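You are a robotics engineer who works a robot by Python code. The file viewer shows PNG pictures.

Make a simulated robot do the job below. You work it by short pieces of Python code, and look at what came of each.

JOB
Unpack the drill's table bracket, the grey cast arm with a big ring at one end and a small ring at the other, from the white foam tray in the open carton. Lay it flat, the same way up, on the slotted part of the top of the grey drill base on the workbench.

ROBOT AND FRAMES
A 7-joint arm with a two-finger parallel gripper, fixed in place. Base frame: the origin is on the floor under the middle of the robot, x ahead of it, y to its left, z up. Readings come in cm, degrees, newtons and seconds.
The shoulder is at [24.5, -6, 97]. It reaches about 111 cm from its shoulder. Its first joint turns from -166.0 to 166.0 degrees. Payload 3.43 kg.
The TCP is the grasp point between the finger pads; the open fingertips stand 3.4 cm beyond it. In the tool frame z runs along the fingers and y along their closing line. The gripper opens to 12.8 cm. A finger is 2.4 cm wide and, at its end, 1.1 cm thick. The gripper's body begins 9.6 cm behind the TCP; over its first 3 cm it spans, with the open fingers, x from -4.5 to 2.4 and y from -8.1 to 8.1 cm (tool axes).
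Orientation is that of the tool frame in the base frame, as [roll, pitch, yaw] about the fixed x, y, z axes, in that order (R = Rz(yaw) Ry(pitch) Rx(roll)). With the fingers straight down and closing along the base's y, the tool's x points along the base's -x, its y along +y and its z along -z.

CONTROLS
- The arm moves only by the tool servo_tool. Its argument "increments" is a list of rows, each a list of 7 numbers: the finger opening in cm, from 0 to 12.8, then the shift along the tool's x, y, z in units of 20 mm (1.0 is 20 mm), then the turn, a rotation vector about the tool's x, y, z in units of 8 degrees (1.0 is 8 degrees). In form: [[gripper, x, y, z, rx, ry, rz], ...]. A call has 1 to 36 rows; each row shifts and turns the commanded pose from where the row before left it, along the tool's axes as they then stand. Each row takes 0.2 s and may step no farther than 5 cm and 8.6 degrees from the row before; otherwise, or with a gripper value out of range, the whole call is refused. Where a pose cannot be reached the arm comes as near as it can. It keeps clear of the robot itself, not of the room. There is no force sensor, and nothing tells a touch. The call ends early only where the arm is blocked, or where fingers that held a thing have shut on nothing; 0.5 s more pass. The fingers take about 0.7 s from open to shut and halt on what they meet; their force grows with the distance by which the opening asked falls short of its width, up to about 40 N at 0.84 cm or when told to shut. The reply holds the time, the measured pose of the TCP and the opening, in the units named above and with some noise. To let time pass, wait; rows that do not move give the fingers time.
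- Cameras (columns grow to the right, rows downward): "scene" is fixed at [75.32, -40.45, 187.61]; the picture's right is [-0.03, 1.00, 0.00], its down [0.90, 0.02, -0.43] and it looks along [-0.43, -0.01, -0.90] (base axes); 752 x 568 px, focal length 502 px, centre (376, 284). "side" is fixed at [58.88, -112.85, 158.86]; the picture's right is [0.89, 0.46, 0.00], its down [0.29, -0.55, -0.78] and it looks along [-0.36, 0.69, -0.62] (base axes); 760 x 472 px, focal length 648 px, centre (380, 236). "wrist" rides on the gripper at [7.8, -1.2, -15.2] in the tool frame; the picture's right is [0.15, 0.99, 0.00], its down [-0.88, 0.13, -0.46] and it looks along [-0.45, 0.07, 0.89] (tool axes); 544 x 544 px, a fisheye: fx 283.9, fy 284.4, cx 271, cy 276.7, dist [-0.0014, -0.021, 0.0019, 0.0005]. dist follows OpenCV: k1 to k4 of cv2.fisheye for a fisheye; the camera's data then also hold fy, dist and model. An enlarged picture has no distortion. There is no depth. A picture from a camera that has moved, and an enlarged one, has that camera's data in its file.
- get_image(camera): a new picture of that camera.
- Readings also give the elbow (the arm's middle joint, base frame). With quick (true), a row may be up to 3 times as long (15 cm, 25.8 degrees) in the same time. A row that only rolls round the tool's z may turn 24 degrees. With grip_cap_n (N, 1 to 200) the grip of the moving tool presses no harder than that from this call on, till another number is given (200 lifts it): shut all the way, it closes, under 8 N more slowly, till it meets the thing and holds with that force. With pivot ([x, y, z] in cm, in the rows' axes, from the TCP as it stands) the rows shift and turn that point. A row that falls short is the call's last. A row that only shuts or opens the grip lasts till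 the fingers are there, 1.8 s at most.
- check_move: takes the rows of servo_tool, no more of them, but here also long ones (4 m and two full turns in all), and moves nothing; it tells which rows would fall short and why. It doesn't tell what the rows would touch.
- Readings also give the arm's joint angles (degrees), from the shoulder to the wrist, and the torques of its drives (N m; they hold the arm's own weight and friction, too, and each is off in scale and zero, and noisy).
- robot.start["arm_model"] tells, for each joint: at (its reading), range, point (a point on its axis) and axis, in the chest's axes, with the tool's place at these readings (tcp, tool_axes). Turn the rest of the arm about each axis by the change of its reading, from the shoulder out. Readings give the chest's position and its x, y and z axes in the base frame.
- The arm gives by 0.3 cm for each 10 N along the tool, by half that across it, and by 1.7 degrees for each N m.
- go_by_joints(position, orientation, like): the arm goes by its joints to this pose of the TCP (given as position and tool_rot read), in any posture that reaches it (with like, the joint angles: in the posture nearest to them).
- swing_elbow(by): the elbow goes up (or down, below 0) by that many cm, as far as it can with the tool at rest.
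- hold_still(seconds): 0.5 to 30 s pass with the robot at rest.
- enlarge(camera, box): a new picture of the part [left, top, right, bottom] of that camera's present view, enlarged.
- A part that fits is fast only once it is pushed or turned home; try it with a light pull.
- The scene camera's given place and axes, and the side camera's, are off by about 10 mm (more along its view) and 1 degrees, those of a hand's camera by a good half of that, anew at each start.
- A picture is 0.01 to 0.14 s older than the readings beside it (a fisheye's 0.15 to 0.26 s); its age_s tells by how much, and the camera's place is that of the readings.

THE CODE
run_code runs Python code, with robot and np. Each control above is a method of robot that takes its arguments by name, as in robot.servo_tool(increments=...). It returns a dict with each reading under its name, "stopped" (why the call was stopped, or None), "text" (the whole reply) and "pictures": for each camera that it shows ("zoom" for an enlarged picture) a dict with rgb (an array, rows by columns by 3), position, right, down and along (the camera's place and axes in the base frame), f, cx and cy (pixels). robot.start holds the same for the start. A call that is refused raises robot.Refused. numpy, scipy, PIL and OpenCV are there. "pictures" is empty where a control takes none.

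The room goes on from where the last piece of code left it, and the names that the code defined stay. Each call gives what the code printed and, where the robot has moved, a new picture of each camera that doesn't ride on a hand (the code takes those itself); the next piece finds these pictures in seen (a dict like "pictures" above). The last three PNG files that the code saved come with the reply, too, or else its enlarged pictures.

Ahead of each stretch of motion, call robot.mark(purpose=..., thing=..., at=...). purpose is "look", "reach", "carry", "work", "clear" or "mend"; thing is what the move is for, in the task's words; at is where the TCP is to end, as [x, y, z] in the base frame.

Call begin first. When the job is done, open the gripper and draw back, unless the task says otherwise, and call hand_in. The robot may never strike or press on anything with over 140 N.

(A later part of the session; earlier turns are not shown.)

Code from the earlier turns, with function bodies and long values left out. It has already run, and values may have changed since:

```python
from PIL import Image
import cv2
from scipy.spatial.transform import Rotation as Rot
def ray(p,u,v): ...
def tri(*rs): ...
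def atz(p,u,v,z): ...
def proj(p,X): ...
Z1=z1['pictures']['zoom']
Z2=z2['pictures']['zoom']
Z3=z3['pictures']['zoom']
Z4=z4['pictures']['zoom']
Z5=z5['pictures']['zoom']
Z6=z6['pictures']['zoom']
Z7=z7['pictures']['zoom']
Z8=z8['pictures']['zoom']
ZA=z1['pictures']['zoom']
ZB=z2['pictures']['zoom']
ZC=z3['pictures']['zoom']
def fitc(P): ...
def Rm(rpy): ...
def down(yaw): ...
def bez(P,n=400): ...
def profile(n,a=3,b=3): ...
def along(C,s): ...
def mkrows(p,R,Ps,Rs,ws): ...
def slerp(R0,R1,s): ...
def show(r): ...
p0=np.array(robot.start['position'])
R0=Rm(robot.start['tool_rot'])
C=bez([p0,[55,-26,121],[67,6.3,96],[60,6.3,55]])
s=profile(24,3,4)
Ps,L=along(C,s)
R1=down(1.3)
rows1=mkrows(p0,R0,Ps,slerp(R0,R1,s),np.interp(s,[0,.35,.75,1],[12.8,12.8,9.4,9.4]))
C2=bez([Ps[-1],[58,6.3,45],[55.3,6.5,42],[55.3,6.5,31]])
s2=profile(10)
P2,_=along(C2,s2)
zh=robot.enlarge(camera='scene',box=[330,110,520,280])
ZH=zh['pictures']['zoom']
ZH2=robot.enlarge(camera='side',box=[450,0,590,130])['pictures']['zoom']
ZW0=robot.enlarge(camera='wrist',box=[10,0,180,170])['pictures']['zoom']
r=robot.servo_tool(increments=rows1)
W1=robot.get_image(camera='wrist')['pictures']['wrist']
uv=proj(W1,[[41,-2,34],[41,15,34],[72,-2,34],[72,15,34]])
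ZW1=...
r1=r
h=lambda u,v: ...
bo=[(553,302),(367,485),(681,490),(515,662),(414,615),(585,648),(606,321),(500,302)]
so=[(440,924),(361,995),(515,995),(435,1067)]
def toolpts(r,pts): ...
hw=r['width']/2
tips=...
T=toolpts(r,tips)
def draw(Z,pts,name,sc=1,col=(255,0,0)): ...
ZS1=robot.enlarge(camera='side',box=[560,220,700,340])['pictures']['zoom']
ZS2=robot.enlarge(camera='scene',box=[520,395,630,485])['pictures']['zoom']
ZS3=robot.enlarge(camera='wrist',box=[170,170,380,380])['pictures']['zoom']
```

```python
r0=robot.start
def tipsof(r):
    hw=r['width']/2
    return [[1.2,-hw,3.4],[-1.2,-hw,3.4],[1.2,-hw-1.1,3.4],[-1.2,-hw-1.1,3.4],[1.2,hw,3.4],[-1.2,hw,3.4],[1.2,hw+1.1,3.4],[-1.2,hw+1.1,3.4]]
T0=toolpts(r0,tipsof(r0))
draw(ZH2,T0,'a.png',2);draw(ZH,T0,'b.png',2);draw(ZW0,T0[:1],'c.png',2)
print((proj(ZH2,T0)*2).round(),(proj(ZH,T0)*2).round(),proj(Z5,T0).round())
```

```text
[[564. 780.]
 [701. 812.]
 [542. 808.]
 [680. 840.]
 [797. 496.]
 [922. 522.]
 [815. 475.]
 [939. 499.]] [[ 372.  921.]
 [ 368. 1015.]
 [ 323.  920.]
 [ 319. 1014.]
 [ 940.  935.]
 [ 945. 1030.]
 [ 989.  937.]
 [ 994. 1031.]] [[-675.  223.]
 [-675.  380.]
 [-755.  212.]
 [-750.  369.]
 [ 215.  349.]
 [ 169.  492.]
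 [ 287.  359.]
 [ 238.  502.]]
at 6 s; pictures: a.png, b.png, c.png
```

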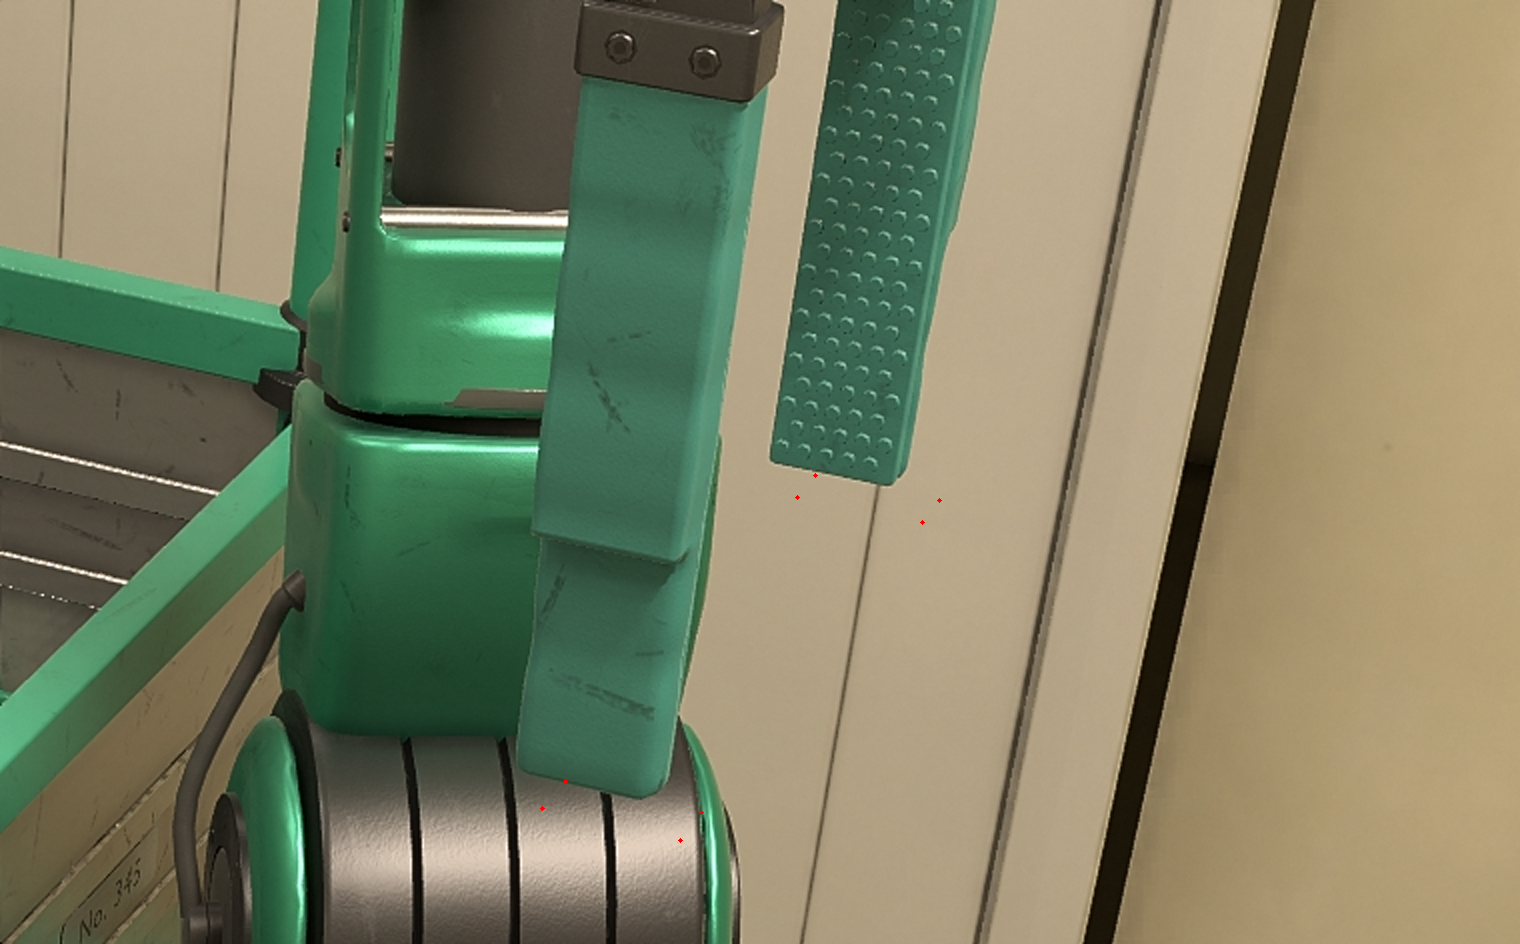

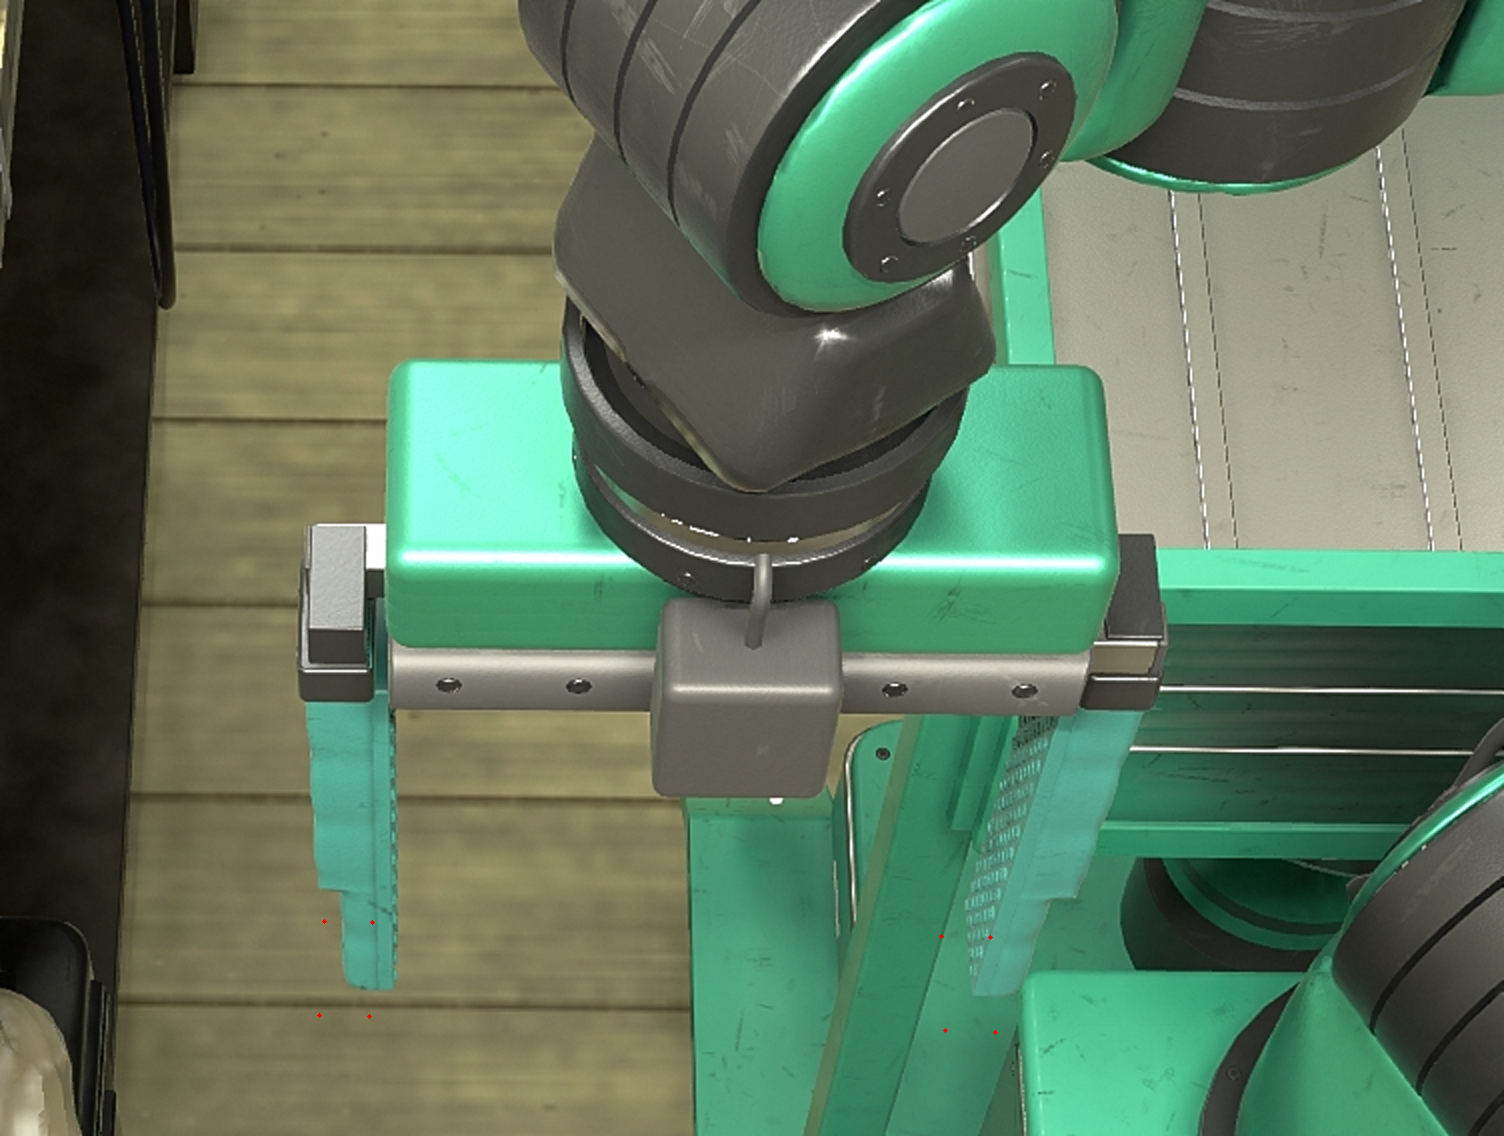

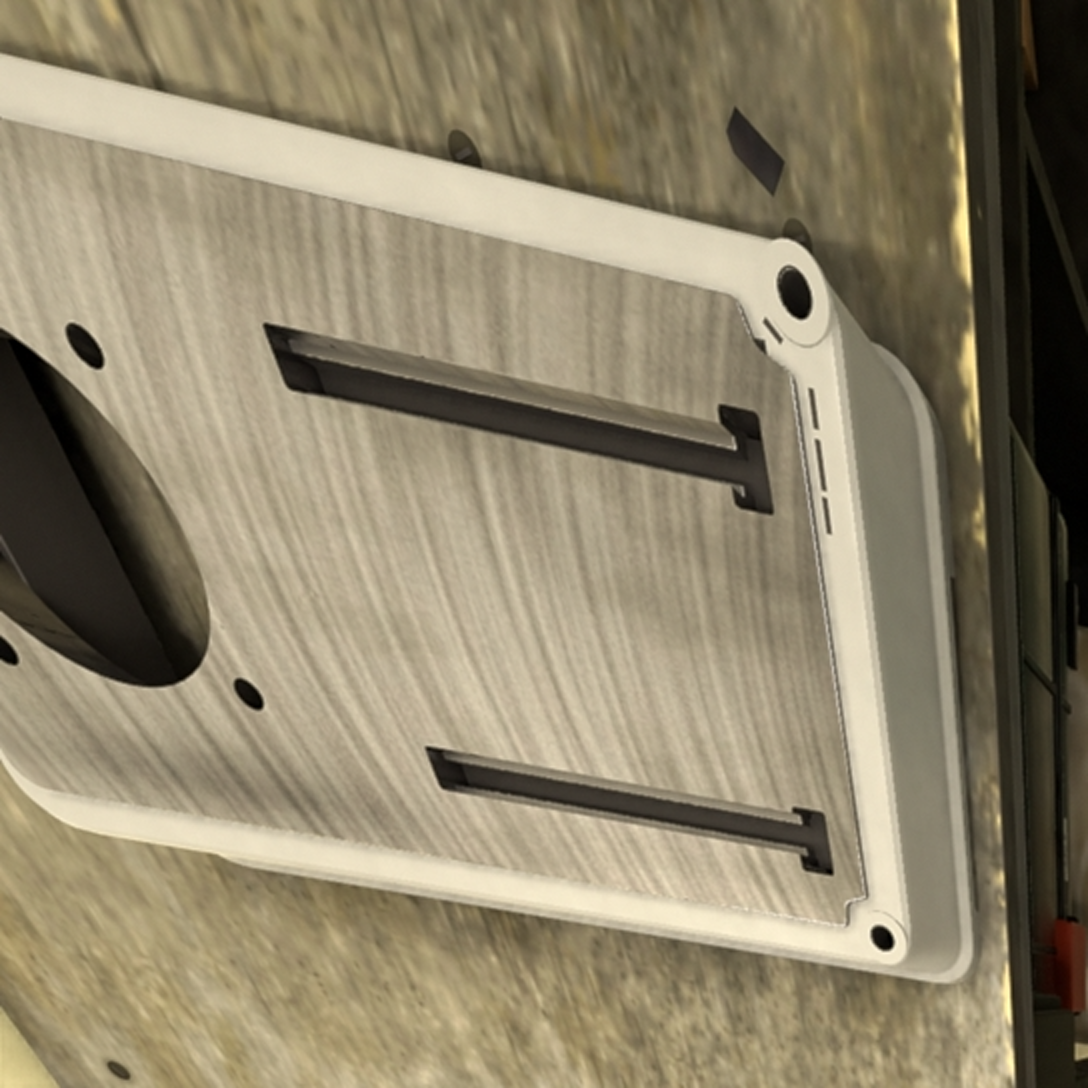

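```python
from scipy.optimize import least_squares
# observation: (camera name, picture, u, v, pose key for wrist)
poses={0:r0,1:r1}
sc=lambda Z,u,v:('scene',Z,u,v,None)
sd=lambda Z,u,v:('side',Z,u,v,None)
wr=lambda Z,u,v,k:('wrist',Z,u,v,k)
LM={
'small':[sc(Z1,364,470),sd(Z2,530,324),wr(Z5,217,365,0),wr(ZW1,*h(438,997),1),wr(ZS3,*h(445,495),1)],
'slit':[sc(ZA,365,130),sd(ZB,100,130),wr(ZW1,*h(553,302),1)],
'slit_in':[sc(ZA,368,165),sd(ZB,127,138),wr(ZW1,*h(547,352),1)],
'slit_bot':[sc(ZA,317,202),wr(ZW1,*h(539,383),1)],
'rib_s-':[sc(ZC,377,322),sd(ZB,540,339),wr(ZS3,*h(444,379),1)],
'web_s-':[sc(ZC,338,340),sd(ZB,539,383),wr(ZS3,*h(405,376),1)],
'handle':[sc(ZA,549,262),wr(ZW1,*h(722,498),1)],
'hole-x':[sc(Z3,677,138),sd(Z4,351,47),wr(ZW0,*h(794,292),0)],
'hole+x':[sc(Z3,648,399),sd(Z4,674,172),wr(ZW0,*h(882,937),0)],
's1a':[sc(Z3,391,178),sd(Z4,146,327),wr(ZW0,*h(263,323),0)],
's1b':[sc(Z3,386,198),sd(Z4,171,340),wr(ZW0,*h(287,389),0)],
's2a':[sc(Z3,356,331),sd(Z4,361,436),wr(ZW0,*h(425,746),0)],
's2b':[sc(Z3,351,353),sd(Z4,390,451),wr(ZW0,*h(442,790),0)],
'T1a':[sc(Z3,645,175),sd(Z4,377,85),wr(ZW0,*h(757,411),0)],
'T1b':[sc(Z3,641,207),sd(Z4,417,101),wr(ZW0,*h(774,515),0)],
'T2a':[sc(Z3,627,330),sd(Z4,572,161),wr(ZW0,*h(824,811),0)],
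'T2b':[sc(Z3,623,365),sd(Z4,616,179),wr(ZW0,*h(834,875),0)],
'bolt':[sc(Z3,286,197),sd(Z4,52,463),wr(ZW0,*h(85,345),0)],
'bolt2':[sc(Z3,253,320),wr(ZW0,*h(248,694),0)],
'flap-y':[sc(Z6,66,172),wr(Z8,65,228,0)],
'flap+y':[sd(Z7,548,17),wr(Z8,431,287,0)],
'ped':[sc(Z6,166,80),sd(Z7,388,184),wr(Z8,141,197,0)],
}
TP=[(0,2,sd(ZH2,*h(516,770))),(0,3,sd(ZH2,*h(655,802))),(0,4,sd(ZH2,*h(769,461))),(0,5,sd(ZH2,*h(893,487))),
(0,1,sc(ZH,*h(395,990))),(0,3,sc(ZH,*h(345,988))),(0,5,sc(ZH,*h(971,996))),(0,7,sc(ZH,*h(1020,996))),
(1,2,sd(ZS1,293,414)),(1,3,sd(ZS1,336,428)),(1,2,sc(ZS2,155,361)),(1,3,sc(ZS2,163,423)),
(1,4,wr(ZS3,*h(219,374),1,),),(1,5,wr(ZS3,*h(818,602),1)),]
TP=TP[:-2]+[(1,0,wr(ZS3,*h(219,374),1)),(1,1,wr(ZS3,*h(212,520),1)),(1,4,wr(ZS3,*h(855,471),1)),(1,5,wr(ZS3,*h(817,603),1)),(0,4,wr(Z5,230,405,0))]
def corr(name,Z,k,x):
    i={'scene':0,'side':6,'wrist':12}[name];t=x[i:i+3];rv=np.radians(x[i+3:i+6])
    if name=='wrist':
        R=Rm((poses[k] if not isinstance(k,dict) else k)['tool_rot']);t=R.apply(t);rv=R.apply(rv)
    Q=Rot.from_rotvec(rv);Y=dict(Z);Y['position']=Z['position']+t
    for a in('right','down','along'):Y[a]=Q.apply(Z[a])
    return Y
def res1(o,X,x,sig):
    Y=corr(o[0],o[1],o[4],x);d=(X-Y['position'])@Y['along']
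    e=(proj(Y,X)[0]-[o[2],o[3]])
    return e/np.hypot(1.2,sig*Y['f']/d)
def solve():
    names=list(LM)
    X0=np.concatenate([tri(*[ray(o[1],o[2],o[3]) for o in LM[n]])[0] for n in names])
    def f(x):
        out=[x[:18]/np.array([1,1,1,.8,.8,.8]*2+[.6,.6,.6,.5,.5,.5])]
        for j,n in enumerate(names):
            for o in LM[n]: out.append(res1(o,x[18+3*j:21+3*j],x,.08))
        for k,i,o in TP: out.append(res1(o,toolpts(poses[k],tipsof(poses[k]))[i],x,.08))
        return np.concatenate(out)
    s=least_squares(f,np.r_[np.zeros(18),X0],loss='soft_l1')
    print('cams',s.x[:18].round(2).reshape(3,6),'rms',np.sqrt((s.fun**2).mean()),np.abs(s.fun).max())
    P={n:s.x[18+3*j:21+3*j] for j,n in enumerate(names)}
    for n in names: print(n,P[n].round(2))
    print(s.fun[-2*len(TP):].round(1))
    return s.x[:18],P
xc,PL=solve()
Y=corr('wrist',ZW1,1,xc)
zt=PL['slit'][2]
print(fitc([atz(Y,*h(*q),zt) for q in bo]),fitc([atz(Y,*h(*q),PL['small'][2]) for q in so]))
```

```text
cams [[ 1.18 -1.21 -0.48  0.07  0.5  -0.9 ]
 [-0.02  0.08 -0.72  0.08 -0.25 -0.28]
 [ 0.57 -0.23  0.53  0.18  0.26 -0.33]] rms 0.36135548661569966 1.4258767805198571
small [68.48  5.43 33.23]
slit [45.04  5.51 34.82]
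slit_in [46.25  5.51 34.88]
slit_bot [46.2   5.56 28.33]
rib_s- [65.18  4.86 32.3 ]
web_s- [65.74  3.63 30.96]
handle [48.71 12.42 31.19]
hole-x [  7.98 -63.02  97.38]
hole+x [ 31.89 -63.    97.35]
s1a [ 12.31 -85.79  97.44]
s1b [ 14.16 -85.83  97.47]
s2a [ 26.48 -85.79  97.47]
s2b [ 28.32 -85.8   97.45]
T1a [ 11.75 -65.26  97.56]
T1b [ 14.89 -65.26  97.54]
T2a [ 26.13 -65.15  97.52]
T2b [ 29.13 -65.16  97.47]
bolt [ 14.16 -93.86  97.46]
bolt2 [ 25.61 -93.83  97.52]
flap-y [ 43.88 -30.84  68.41]
flap+y [43.97 50.53 68.85]
ped [ 35.3  -19.86  76.57]
[-0.2 -0.1 -0.4 -0.1  0.3  0.   0.5 -0.1 -0.  -0.1  0.1  0.2 -0.2  0.
 -0.2  0.2  0.1  0.   0.2 -0.1 -0.4  0.1 -0.   0.   0.3 -0.6  0.1 -0.1
  0.4 -1.4 -0.1  0.  -0.3  1. ]
(array([49.99,  5.55]), np.float64(4.99), np.float64(0.05)) (array([68.49,  5.43]), np.float64(3.23), np.float64(0.03))
at 6 s; pictures: none, as the robot has not moved
```

```python
def ctri(*os): return tri(*[ray(corr(o[0],o[1],o[4],xc),o[2],o[3]) for o in os])
print('block bottom',ctri(sc(ZC,494,217),sd(ZB,448,262),wr(ZS3,*h(682,238),1)))
print('web bottom small',ctri(sc(ZC,320,340),sd(ZB,528,417)))
print('web top big',ctri(sc(ZC,272,35),sd(ZB,258,305)))
YA=corr('scene',ZA,None,xc);YC=corr('scene',ZC,None,xc)
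for z in (27.5,27.8,28.1,28.4,28.7):
    print(z,[round(float(np.linalg.norm(atz(YA,u,v,z)[:2]-[49.99,5.55])),2) for u,v in [(318,203),(390,238),(433,320),(420,378)]],
     [round(float(np.linalg.norm(atz(YC,u,v,z)[:2]-[68.49,5.43])),2) for u,v in [(380,361),(410,383),(423,422),(410,453)]])
for q in [(412,620),(405,895),(585,652),(506,905)]: print(atz(Y,*h(*q),30.9))
G=np.array([56.6,5.5,32.15]);RG=down(-0.35)
pm=np.array(r1['position']);Rmeas=Rm(r1['tool_rot'])
C2=bez([pm,[58.3,5.9,48],[56.6,5.5,47],[56.6,5.5,42],G]);s2=profile(11,2,5);P2,L=along(C2,s2);print(P2.round(2))
rows2=mkrows(pm,Rmeas,P2,slerp(Rmeas,RG,np.minimum(1,s2*1.6)),[9.4]*len(P2))
print(robot.check_move(increments=rows2)['text'])
```

```text
block bottom (array([60.75, 11.61, 27.9 ]), [0.06, 0.03, 0.05])
web bottom small (array([65.7 ,  3.4 , 28.95]), [0.04, 0.04])
web top big (array([53.81,  2.28, 30.96]), [0.05, 0.05])
27.5 [3.9, 3.8, 3.81, 3.7] [2.29, 2.33, 2.27, 2.06]
27.8 [3.84, 3.7, 3.71, 3.64] [2.24, 2.24, 2.17, 2.0]
28.1 [3.77, 3.59, 3.61, 3.6] [2.2, 2.15, 2.08, 1.94]
28.4 [3.72, 3.49, 3.53, 3.54] [2.15, 2.07, 1.99, 1.89]
28.7 [3.66, 3.38, 3.43, 3.5] [2.11, 1.99, 1.9, 1.84]
[54.51  2.29 30.9 ]
[65.08  3.41 30.9 ]
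[54.49  8.84 30.9 ]
[64.79  7.67 30.9 ]
[[59.56  6.34 54.46]
 [59.02  6.16 52.18]
 [58.14  5.9  49.19]
 [57.34  5.69 46.18]
 [56.88  5.57 43.09]
 [56.68  5.52 39.97]
 [56.62  5.5  37.15]
 [56.6   5.5  34.96]
 [56.6   5.5  33.4 ]
 [56.6   5.5  32.46]
 [56.6   5.5  32.15]]
every row is in reach
at 6 s; pictures: scene, side
```

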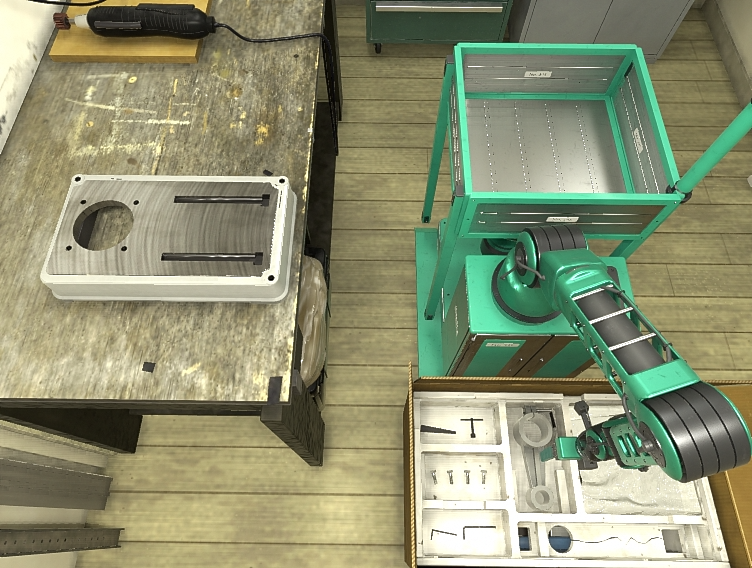

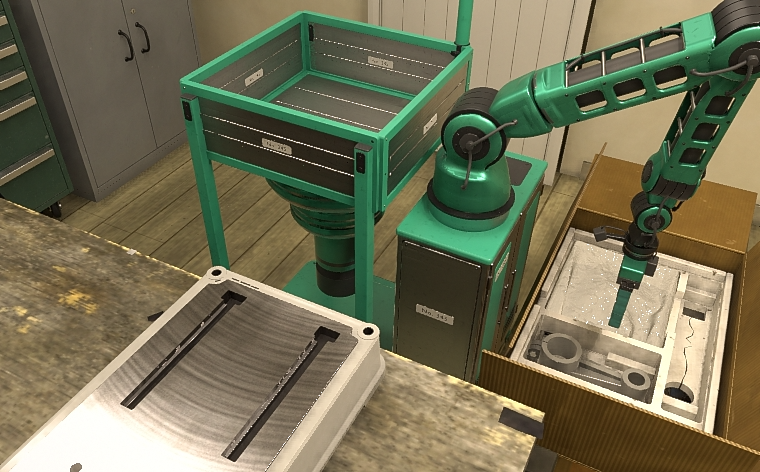

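```python
G=np.array([56.6,5.53,31.9])
C2=bez([pm,[58.3,5.9,48],[56.6,5.53,47],[56.6,5.53,42],G]);s2=profile(11,2,5);P2,L=along(C2,s2)
rows2=mkrows(pm,Rmeas,P2,slerp(Rmeas,RG,np.minimum(1,s2*1.6)),[9.4]*len(P2))
robot.mark(purpose='reach',thing="table bracket",at=list(map(float,G)))
r2=robot.servo_tool(increments=rows2);show(r2);poses[2]=r2
W2=robot.get_image(camera='wrist')['pictures']['wrist']
ZW2=robot.enlarge(camera='wrist',box=[140,70,440,370])['pictures']['zoom']
th=np.linspace(0,2*np.pi,24,endpoint=False)
circ=lambda c,r_,z:np.c_[c[0]+r_*np.cos(th),c[1]+r_*np.sin(th),np.full(len(th),z)]
model=np.r_[circ([49.99,5.55],4.99,34.85),circ([68.49,5.43],3.23,33.23)]
draw(corr('wrist',ZW2,2,xc),model,'a.png',2)
ZB2=robot.enlarge(camera='side',box=[525,318,660,402])['pictures']['zoom'];Image.fromarray(ZB2['rgb']).save('b.png')
ZC2=robot.enlarge(camera='scene',box=[480,390,610,520])['pictures']['zoom'];Image.fromarray(ZC2['rgb']).save('c.png')
```

```text
stopped None
time_s 8.5
position [56.73, 5.59, 32.01]
tool_rot [-179.8, 0.3, 180.0]
width 9.39
joint angles [-8.7, 86.5, 12.2, 118.0, 13.8, -24.7, 15.1]
joint torques [0.03, -29.72, 2.48, 4.41, -0.09, -0.02, -0.03]
elbow [69.7, 2.0, 95.4]
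at 9 s; pictures: scene, side, a.png, b.png, c.png
```

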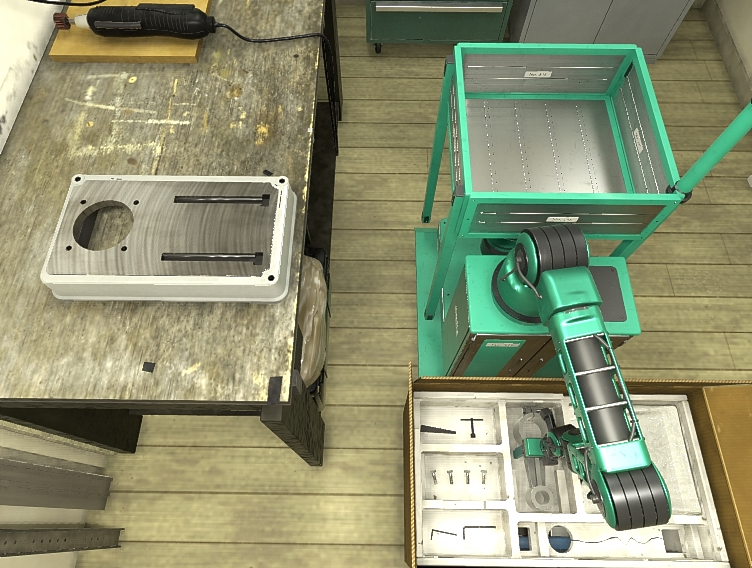

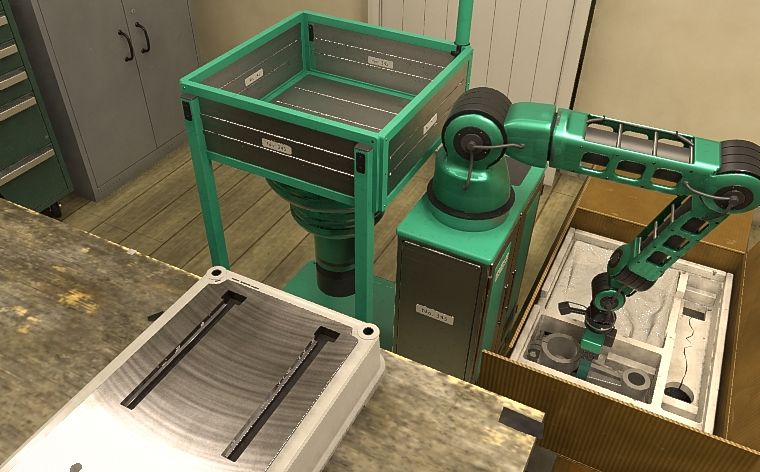

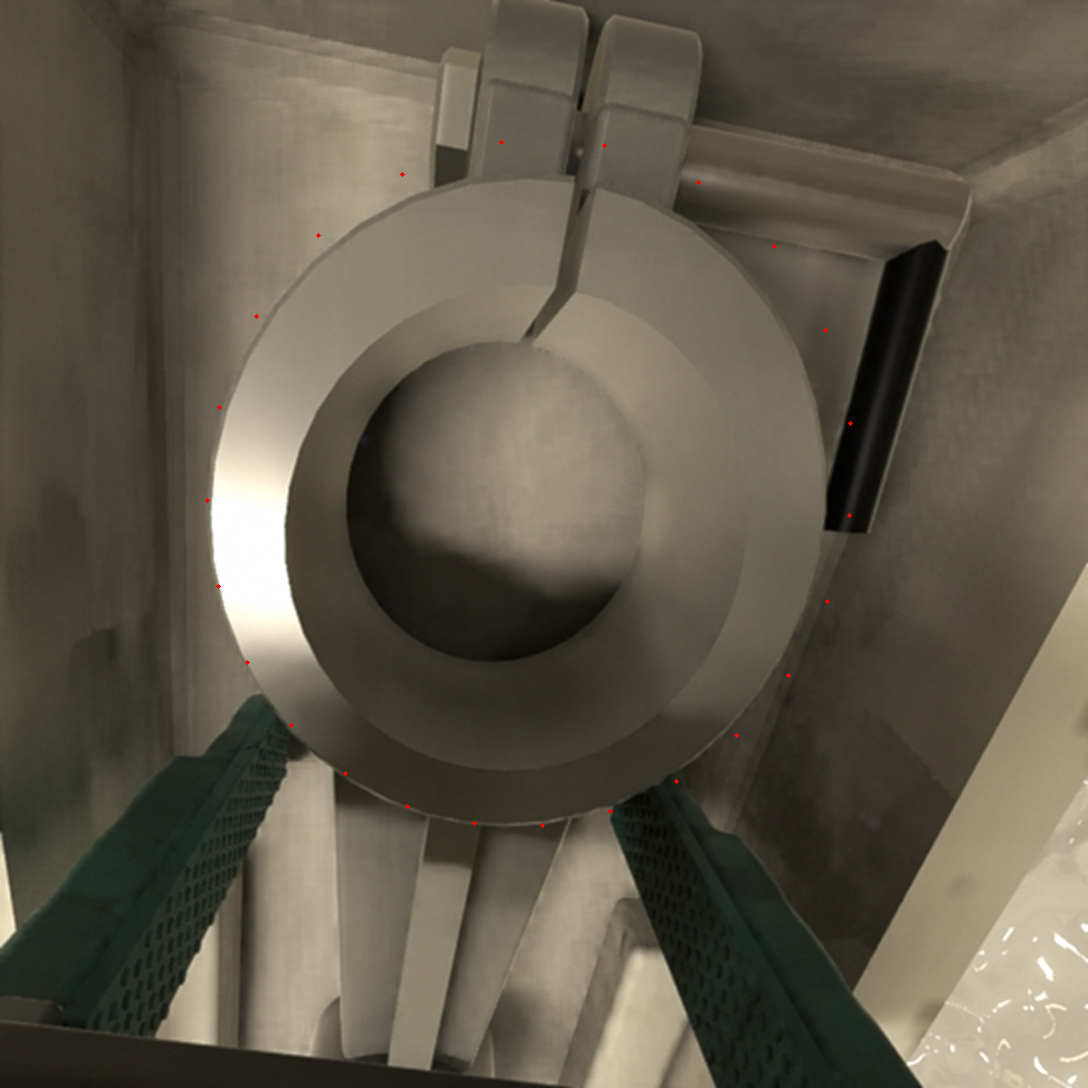

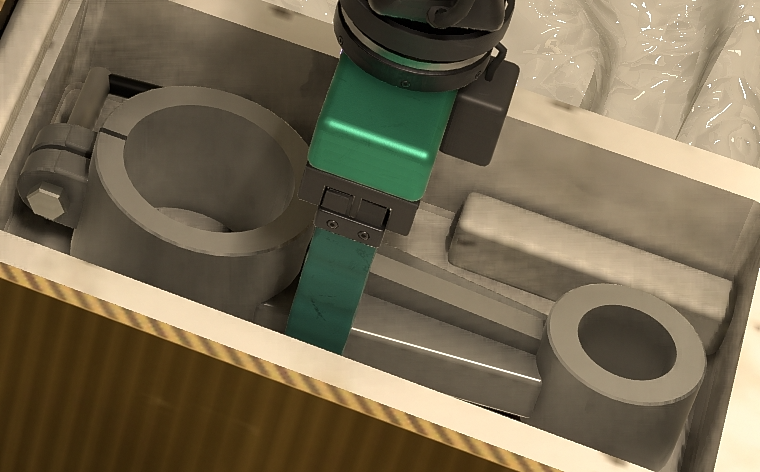

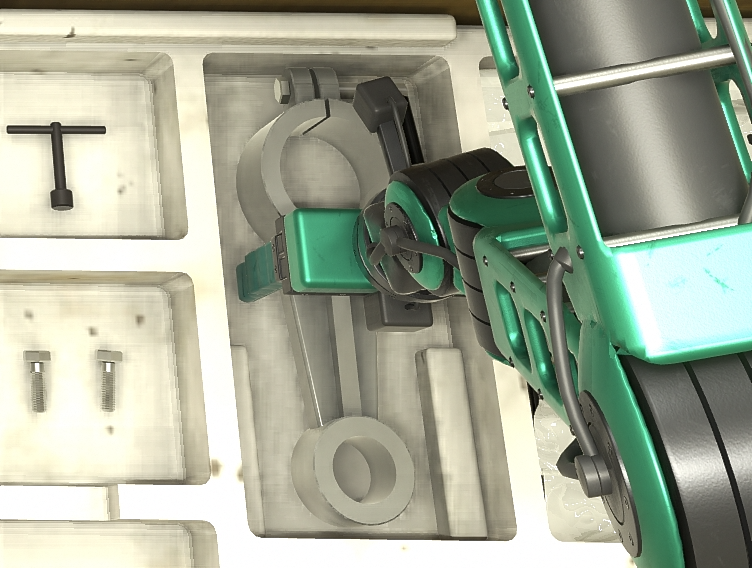

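```python
LM['slit'].append(wr(ZW2,*h(585,184),2));LM['slit_in'].append(wr(ZW2,*h(566,290),2));LM['slit_bot'].append(wr(ZW2,*h(526,343),2));LM['handle'].append(wr(ZW2,*h(846,531),2))
TP+= [(2,2,sc(ZC2,235.5,264)),(2,3,sc(ZC2,239,303))]
xc,PL=solve()
Y=corr('wrist',ZW1,1,xc);Y2=corr('wrist',ZW2,2,xc)
zt=PL['slit'][2]
bo2=[(585,183),(212,500),(826,480),(500,826),(290,732),(670,777),(300,275),(770,300)]
print(fitc([atz(Y,*h(*q),zt) for q in bo]),fitc([atz(Y2,*h(*q),zt) for q in bo2]),fitc([atz(Y,*h(*q),PL['small'][2]) for q in so]))
print('block bottom',ctri(sc(ZC,494,217),sd(ZB,448,262),wr(ZS3,*h(682,238),1)))
print('web bottom small',ctri(sc(ZC,320,340),sd(ZB,528,417)))
print('web top big',ctri(sc(ZC,272,35),sd(ZB,258,305)))
```

```text
cams [[ 0.84 -0.83 -0.28 -0.03  0.19 -0.48]
 [ 0.26  0.5  -0.49 -0.08 -0.56  0.12]
 [ 0.78 -0.24  0.51  0.34 -0.21 -0.82]] rms 0.5043336780940245 2.0960747836518037
small [68.63  5.46 33.32]
slit [45.21  5.35 34.77]
slit_in [46.39  5.35 34.85]
slit_bot [46.44  5.35 28.57]
rib_s- [65.32  4.87 32.34]
web_s- [65.9   3.64 31.02]
handle [48.85 12.22 31.36]
hole-x [  8.39 -63.28  97.4 ]
hole+x [ 32.25 -63.09  97.48]
s1a [ 12.9  -85.96  97.56]
s1b [ 14.75 -85.99  97.59]
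s2a [ 27.04 -85.86  97.67]
s2b [ 28.87 -85.86  97.66]
T1a [ 12.17 -65.49  97.59]
T1b [ 15.3  -65.47  97.59]
T2a [ 26.51 -65.28  97.62]
T2b [ 29.51 -65.27  97.6 ]
bolt [ 14.82 -93.99  97.61]
bolt2 [ 26.25 -93.87  97.76]
flap-y [ 44.17 -30.95  68.66]
flap+y [43.59 50.69 68.5 ]
ped [ 35.43 -20.01  76.57]
[-0.8 -0.1 -0.9  0.1  0.9 -0.3  1.2 -0.3  0.  -0.3  0.2 -0.  -0.1  0.6
 -0.   0.8 -0.5 -0.1 -0.5 -0.  -0.6 -0.8 -0.4 -0.8  0.6 -0.7  0.2 -0.3
 -0.  -0.5 -0.7  0.6 -0.9  2.1  1.3  1.7  1.3  0.2]
(array([50.08,  5.42]), np.float64(5.0), np.float64(0.05)) (array([50.11,  5.38]), np.float64(4.87), np.float64(0.04)) (array([68.61,  5.47]), np.float64(3.24), np.float64(0.04))
block bottom (array([60.86, 11.58, 27.89]), [0.05, 0.03, 0.04])
web bottom small (array([65.87,  3.42, 28.98]), [0.03, 0.03])
web top big (array([53.99,  2.21, 30.95]), [0.05, 0.05])
at 9 s; pictures: none, as the robot has not moved
```

```python
robot.mark(purpose='reach',thing="table bracket",at=[56.7,5.45,31.8])
r3=robot.servo_tool(increments=[[9.4,0,-0.07,0.11,0,0,0],[0,0,0,0,0,0,0]]);show(r3);poses[3]=r3
ZW3=robot.enlarge(camera='wrist',box=[140,70,440,370])['pictures']['zoom']
Image.fromarray(ZW3['rgb']).resize((1088,1088),Image.LANCZOS).save('a.png')
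ZB3=robot.enlarge(camera='side',box=[525,318,660,402])['pictures']['zoom'];Image.fromarray(ZB3['rgb']).save('b.png')
```

```text
stopped None
time_s 10.3
position [56.79, 5.44, 31.7]
tool_rot [-179.9, 0.0, 179.9]
width 6.21
joint angles [-8.4, 86.7, 12.1, 117.7, 13.5, -24.6, 14.7]
joint torques [-3.41, -29.04, 2.26, 5.4, 1.1, 0.17, 0.43]
elbow [69.64, 1.43, 95.43]
at 10 s; pictures: scene, side, a.png, b.png
```

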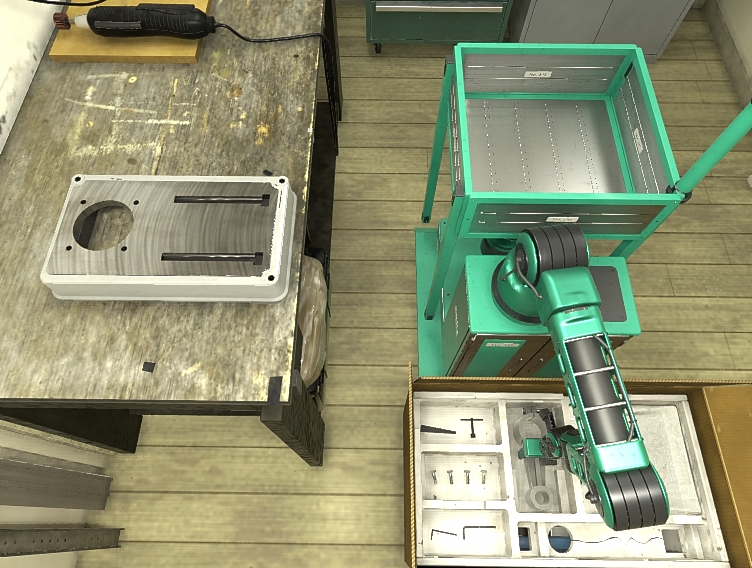

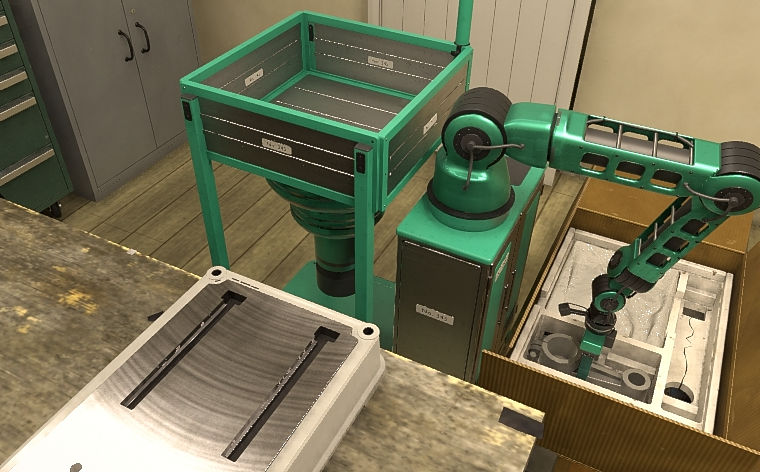

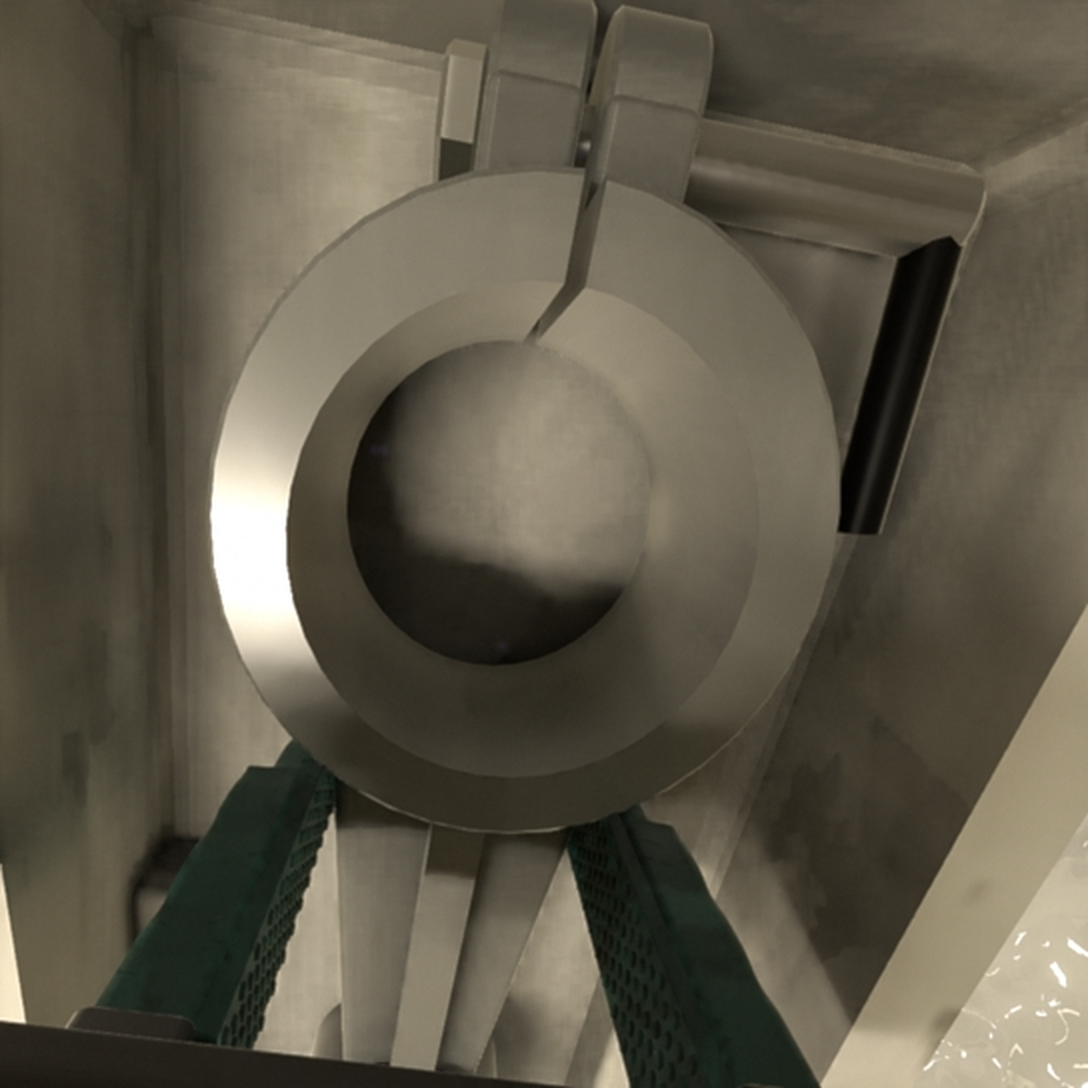

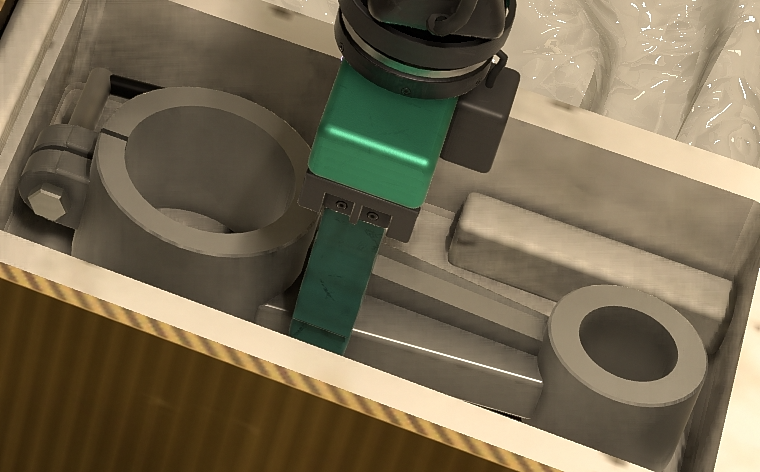

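```python
robot.mark(purpose='carry',thing="table bracket",at=[20.1,-75.6,101.2])
r4=robot.servo_tool(increments=[[0,0,0,-d/2,0,0,0] for d in (0.4,0.9,1.3,1.0,0.4)]);show(r4);poses[4]=r4
ZW4=robot.enlarge(camera='wrist',box=[140,70,440,370])['pictures']['zoom']
Image.fromarray(ZW4['rgb']).resize((1088,1088),Image.LANCZOS).save('a.png')
ZB4=robot.enlarge(camera='side',box=[525,318,660,402])['pictures']['zoom'];Image.fromarray(ZB4['rgb']).save('b.png')
```

```text
stopped None
time_s 11.7
position [56.73, 5.42, 35.73]
tool_rot [-179.8, 0.0, -180.0]
width 6.2
joint angles [-8.5, 81.9, 12.6, 122.7, 14.1, -24.6, 16.0]
joint torques [-1.13, -36.34, 5.03, 8.05, -0.2, 0.1, 0.05]
elbow [69.7, 1.65, 99.68]
at 12 s; pictures: scene, side, a.png, b.png
```

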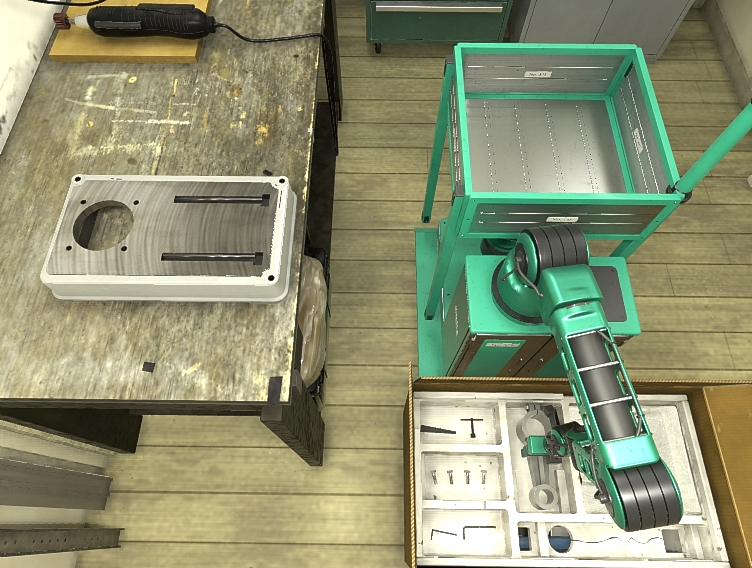

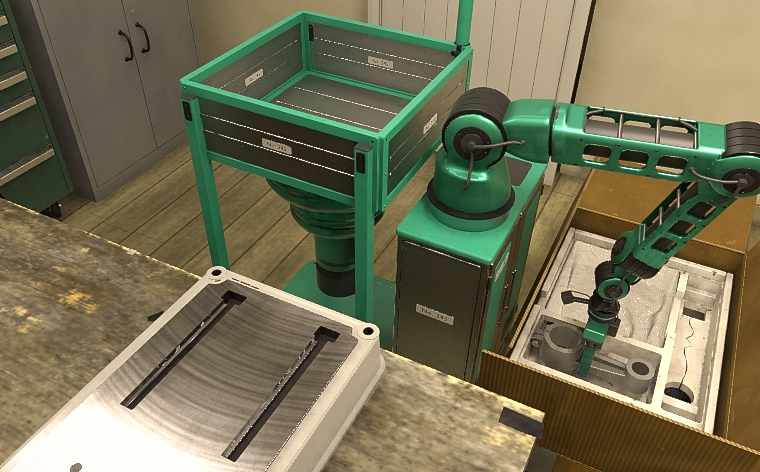

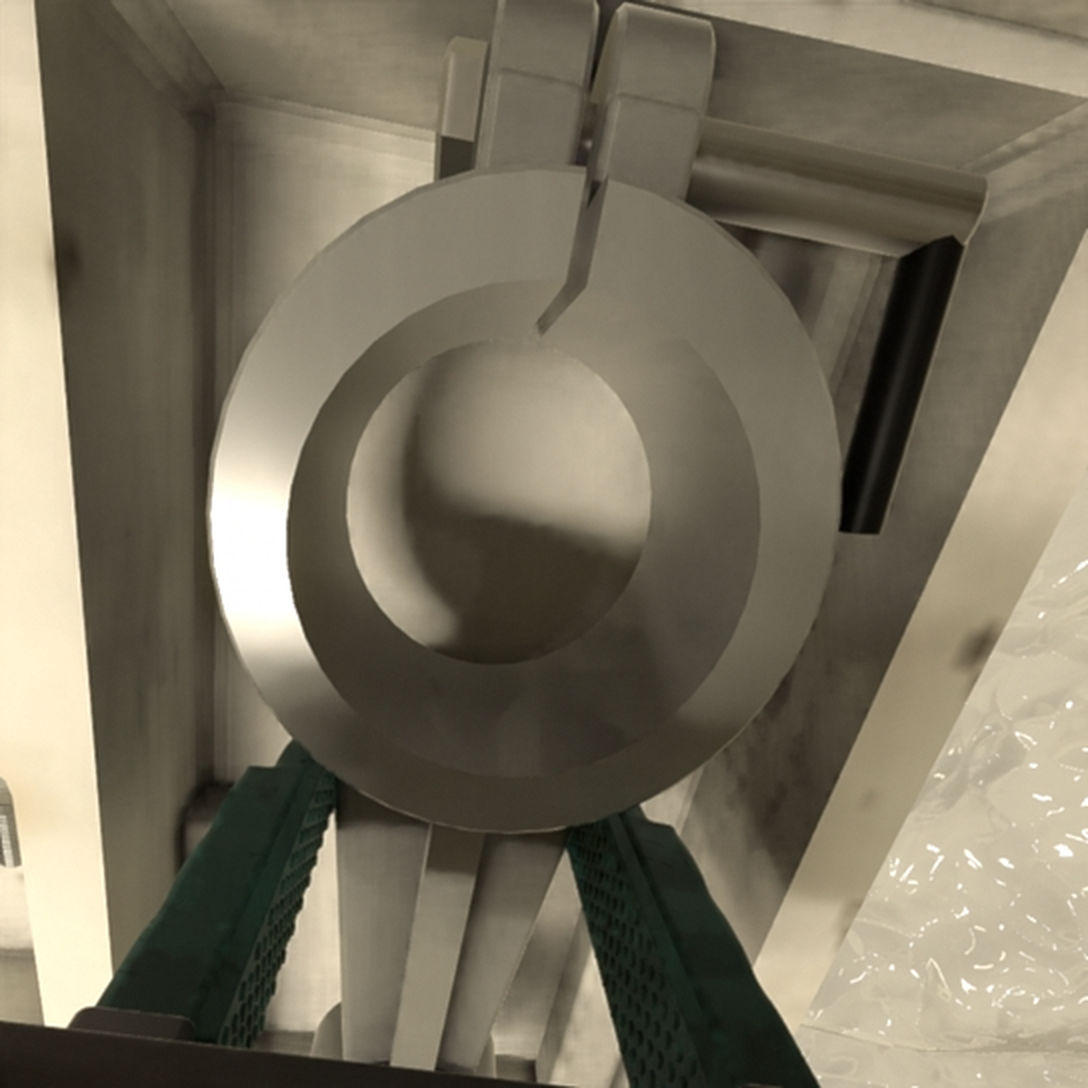

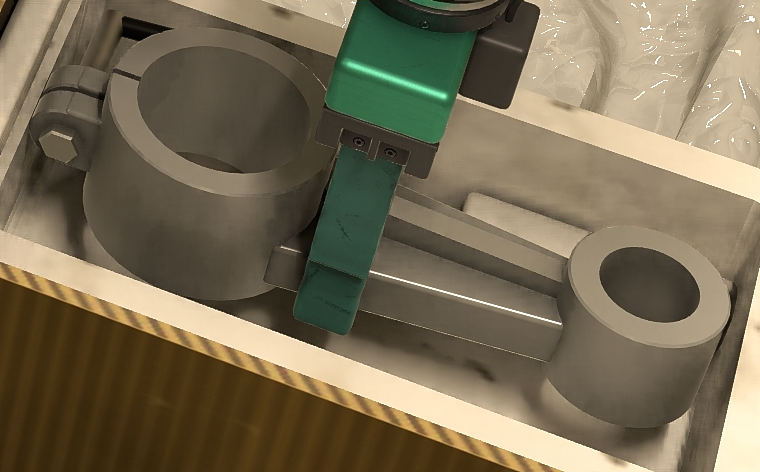

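```python
from scipy.interpolate import BSpline
def bsp(P,n=800,k=3):
    P=np.array(P,float);t=np.r_[[0]*k,np.linspace(0,1,len(P)-k+1),[1]*k]
    return BSpline(t,P,k)(np.linspace(0,1,n))
pm=np.array(r4['position']);Rmeas=Rm([-179.87,0.05,179.95])
H=np.array([19.8,-75.4,105.0]);RP=down(-125)
C=bsp([pm,pm+[0,0,5],pm+[0,0,12],[66,4,62],[67,-6,85],[56,-36,109],[35,-64,113],[19.8,-75.4,112],H])
s=profile(36,3,4);Ps,L=along(C,s)
u=np.clip((s-0.24)/(0.95-0.24),0,1);u=0.5*u+0.5*(3*u**2-2*u**3)
Rs=slerp(Rmeas,RP,u)
rows3=mkrows(pm,Rmeas,Ps,Rs,[0]*36);A=np.array(rows3)
print(L,np.linalg.norm(A[:,1:4],axis=1).max()*2,np.linalg.norm(A[:,4:],axis=1).max()*8)
# bracket outline and camera, in tool axes
B=np.array([[14.6,-2.5,3.8],[14.2,7.5,3.8],[6.7,-5,3.8],[-15.2,-3.3,3.8],[-15.2,3.3,3.8],[11,-1,-17]])
for p,R in zip(Ps,Rs):
    Q=p+R.apply(B);print(p.round(1),'yaw',round((R.as_euler('xyz',degrees=True)[2])%360-180),'minx',Q[:5,0].min().round(1),'miny',Q[:5,1].min().round(1),'bottom',Q[:5,2].min().round(1),'cam',Q[5].round())
print(robot.check_move(increments=rows3)['text'])
```

```text
147.3240398288197 4.5326181244120605 6.7626707312769065
[56.7  5.4 36.5] yaw 0 minx 42.1 miny 0.4 bottom 32.7 cam [46.  4. 53.]
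[56.7  5.4 38.8] yaw 0 minx 42.1 miny 0.4 bottom 34.9 cam [46.  4. 56.]
[56.9  5.4 42.5] yaw 0 minx 42.3 miny 0.4 bottom 38.7 cam [46.  4. 60.]
[57.8  5.3 47. ] yaw 0 minx 43.2 miny 0.3 bottom 43.1 cam [47.  4. 64.]
[59.5  5.  51.2] yaw 0 minx 44.9 miny -0.0 bottom 47.3 cam [48.  4. 68.]
[61.4  4.5 55.2] yaw 0 minx 46.8 miny -0.5 bottom 51.4 cam [50.  4. 72.]
[63.2  3.7 59.3] yaw 0 minx 48.6 miny -1.3 bottom 55.5 cam [52.  3. 76.]
[64.6  2.6 63.5] yaw 0 minx 50.0 miny -2.4 bottom 59.6 cam [54.  2. 80.]
[65.5  1.1 67.7] yaw 0 minx 50.9 miny -3.9 bottom 63.8 cam [55.  0. 85.]
[66.  -0.7 71.8] yaw -2 minx 51.3 miny -5.4 bottom 68.0 cam [55. -1. 89.]
[66.1 -2.7 75.8] yaw -6 minx 51.3 miny -7.5 bottom 72.0 cam [55. -3. 93.]
[65.9 -5.1 79.7] yaw -10 minx 51.0 miny -11.0 bottom 75.8 cam [55. -4. 97.]
[65.4 -7.8 83.3] yaw -14 minx 50.6 miny -14.8 bottom 79.5 cam [ 54.  -6. 100.]
[ 64.6 -10.7  86.7] yaw -19 minx 50.0 miny -18.9 bottom 82.9 cam [ 54.  -8. 104.]
[ 63.7 -13.8  89.9] yaw -25 minx 49.5 miny -23.2 bottom 86.1 cam [ 53. -10. 107.]
[ 62.7 -17.   92.9] yaw -31 minx 48.9 miny -27.6 bottom 89.1 cam [ 53. -12. 110.]
[ 61.5 -20.3  95.8] yaw -37 minx 48.3 miny -32.1 bottom 91.9 cam [ 52. -14. 113.]
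[ 60.1 -23.7  98.4] yaw -44 minx 47.8 miny -36.6 bottom 94.6 cam [ 51. -17. 115.]
[ 58.6 -27.2 100.8] yaw -50 minx 47.3 miny -41.0 bottom 97.0 cam [ 51. -19. 118.]
[ 56.9 -30.8 103.1] yaw -57 minx 46.8 miny -45.3 bottom 99.2 cam [ 50. -22. 120.]
[ 55.  -34.4 105. ] yaw -64 minx 46.3 miny -49.5 bottom 101.2 cam [ 49. -25. 122.]
[ 53.  -38.1 106.8] yaw -70 minx 45.7 miny -53.5 bottom 102.9 cam [ 48. -28. 124.]
[ 50.7 -41.8 108.2] yaw -77 minx 44.4 miny -57.3 bottom 104.4 cam [ 47. -31. 125.]
[ 48.3 -45.4 109.4] yaw -84 minx 42.6 miny -60.9 bottom 105.6 cam [ 46. -35. 126.]
[ 45.8 -49.  110.3] yaw -90 minx 40.8 miny -64.2 bottom 106.5 cam [ 45. -38. 127.]
[ 43.1 -52.6 111. ] yaw -96 minx 38.2 miny -68.1 bottom 107.2 cam [ 43. -42. 128.]
[ 40.2 -56.1 111.5] yaw -102 minx 33.9 miny -71.6 bottom 107.7 cam [ 42. -45. 129.]
[ 37.2 -59.5 111.9] yaw -107 minx 29.6 miny -75.0 bottom 108.1 cam [ 40. -49. 129.]
[ 34.1 -62.8 112.1] yaw -112 minx 25.3 miny -78.1 bottom 108.3 cam [ 37. -52. 129.]
[ 30.9 -65.9 112.2] yaw -117 minx 21.1 miny -81.0 bottom 108.4 cam [ 35. -56. 129.]
[ 27.5 -69.  112. ] yaw -121 minx 17.0 miny -83.8 bottom 108.2 cam [ 32. -59. 129.]
[ 24.2 -71.9 111.2] yaw -124 minx 12.9 miny -86.4 bottom 107.4 cam [ 29. -62. 128.]
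[ 21.4 -74.1 109.5] yaw -125 minx 10.0 miny -88.5 bottom 105.7 cam [ 27. -65. 126.]
[ 20.1 -75.2 107.2] yaw -125 minx 8.7 miny -89.5 bottom 103.4 cam [ 26. -66. 124.]
[ 19.8 -75.4 105.6] yaw -125 minx 8.4 miny -89.7 bottom 101.8 cam [ 25. -66. 123.]
[ 19.8 -75.4 105. ] yaw -125 minx 8.4 miny -89.7 bottom 101.2 cam [ 25. -66. 122.]
every row is in reach
at 12 s; pictures: scene, side
```

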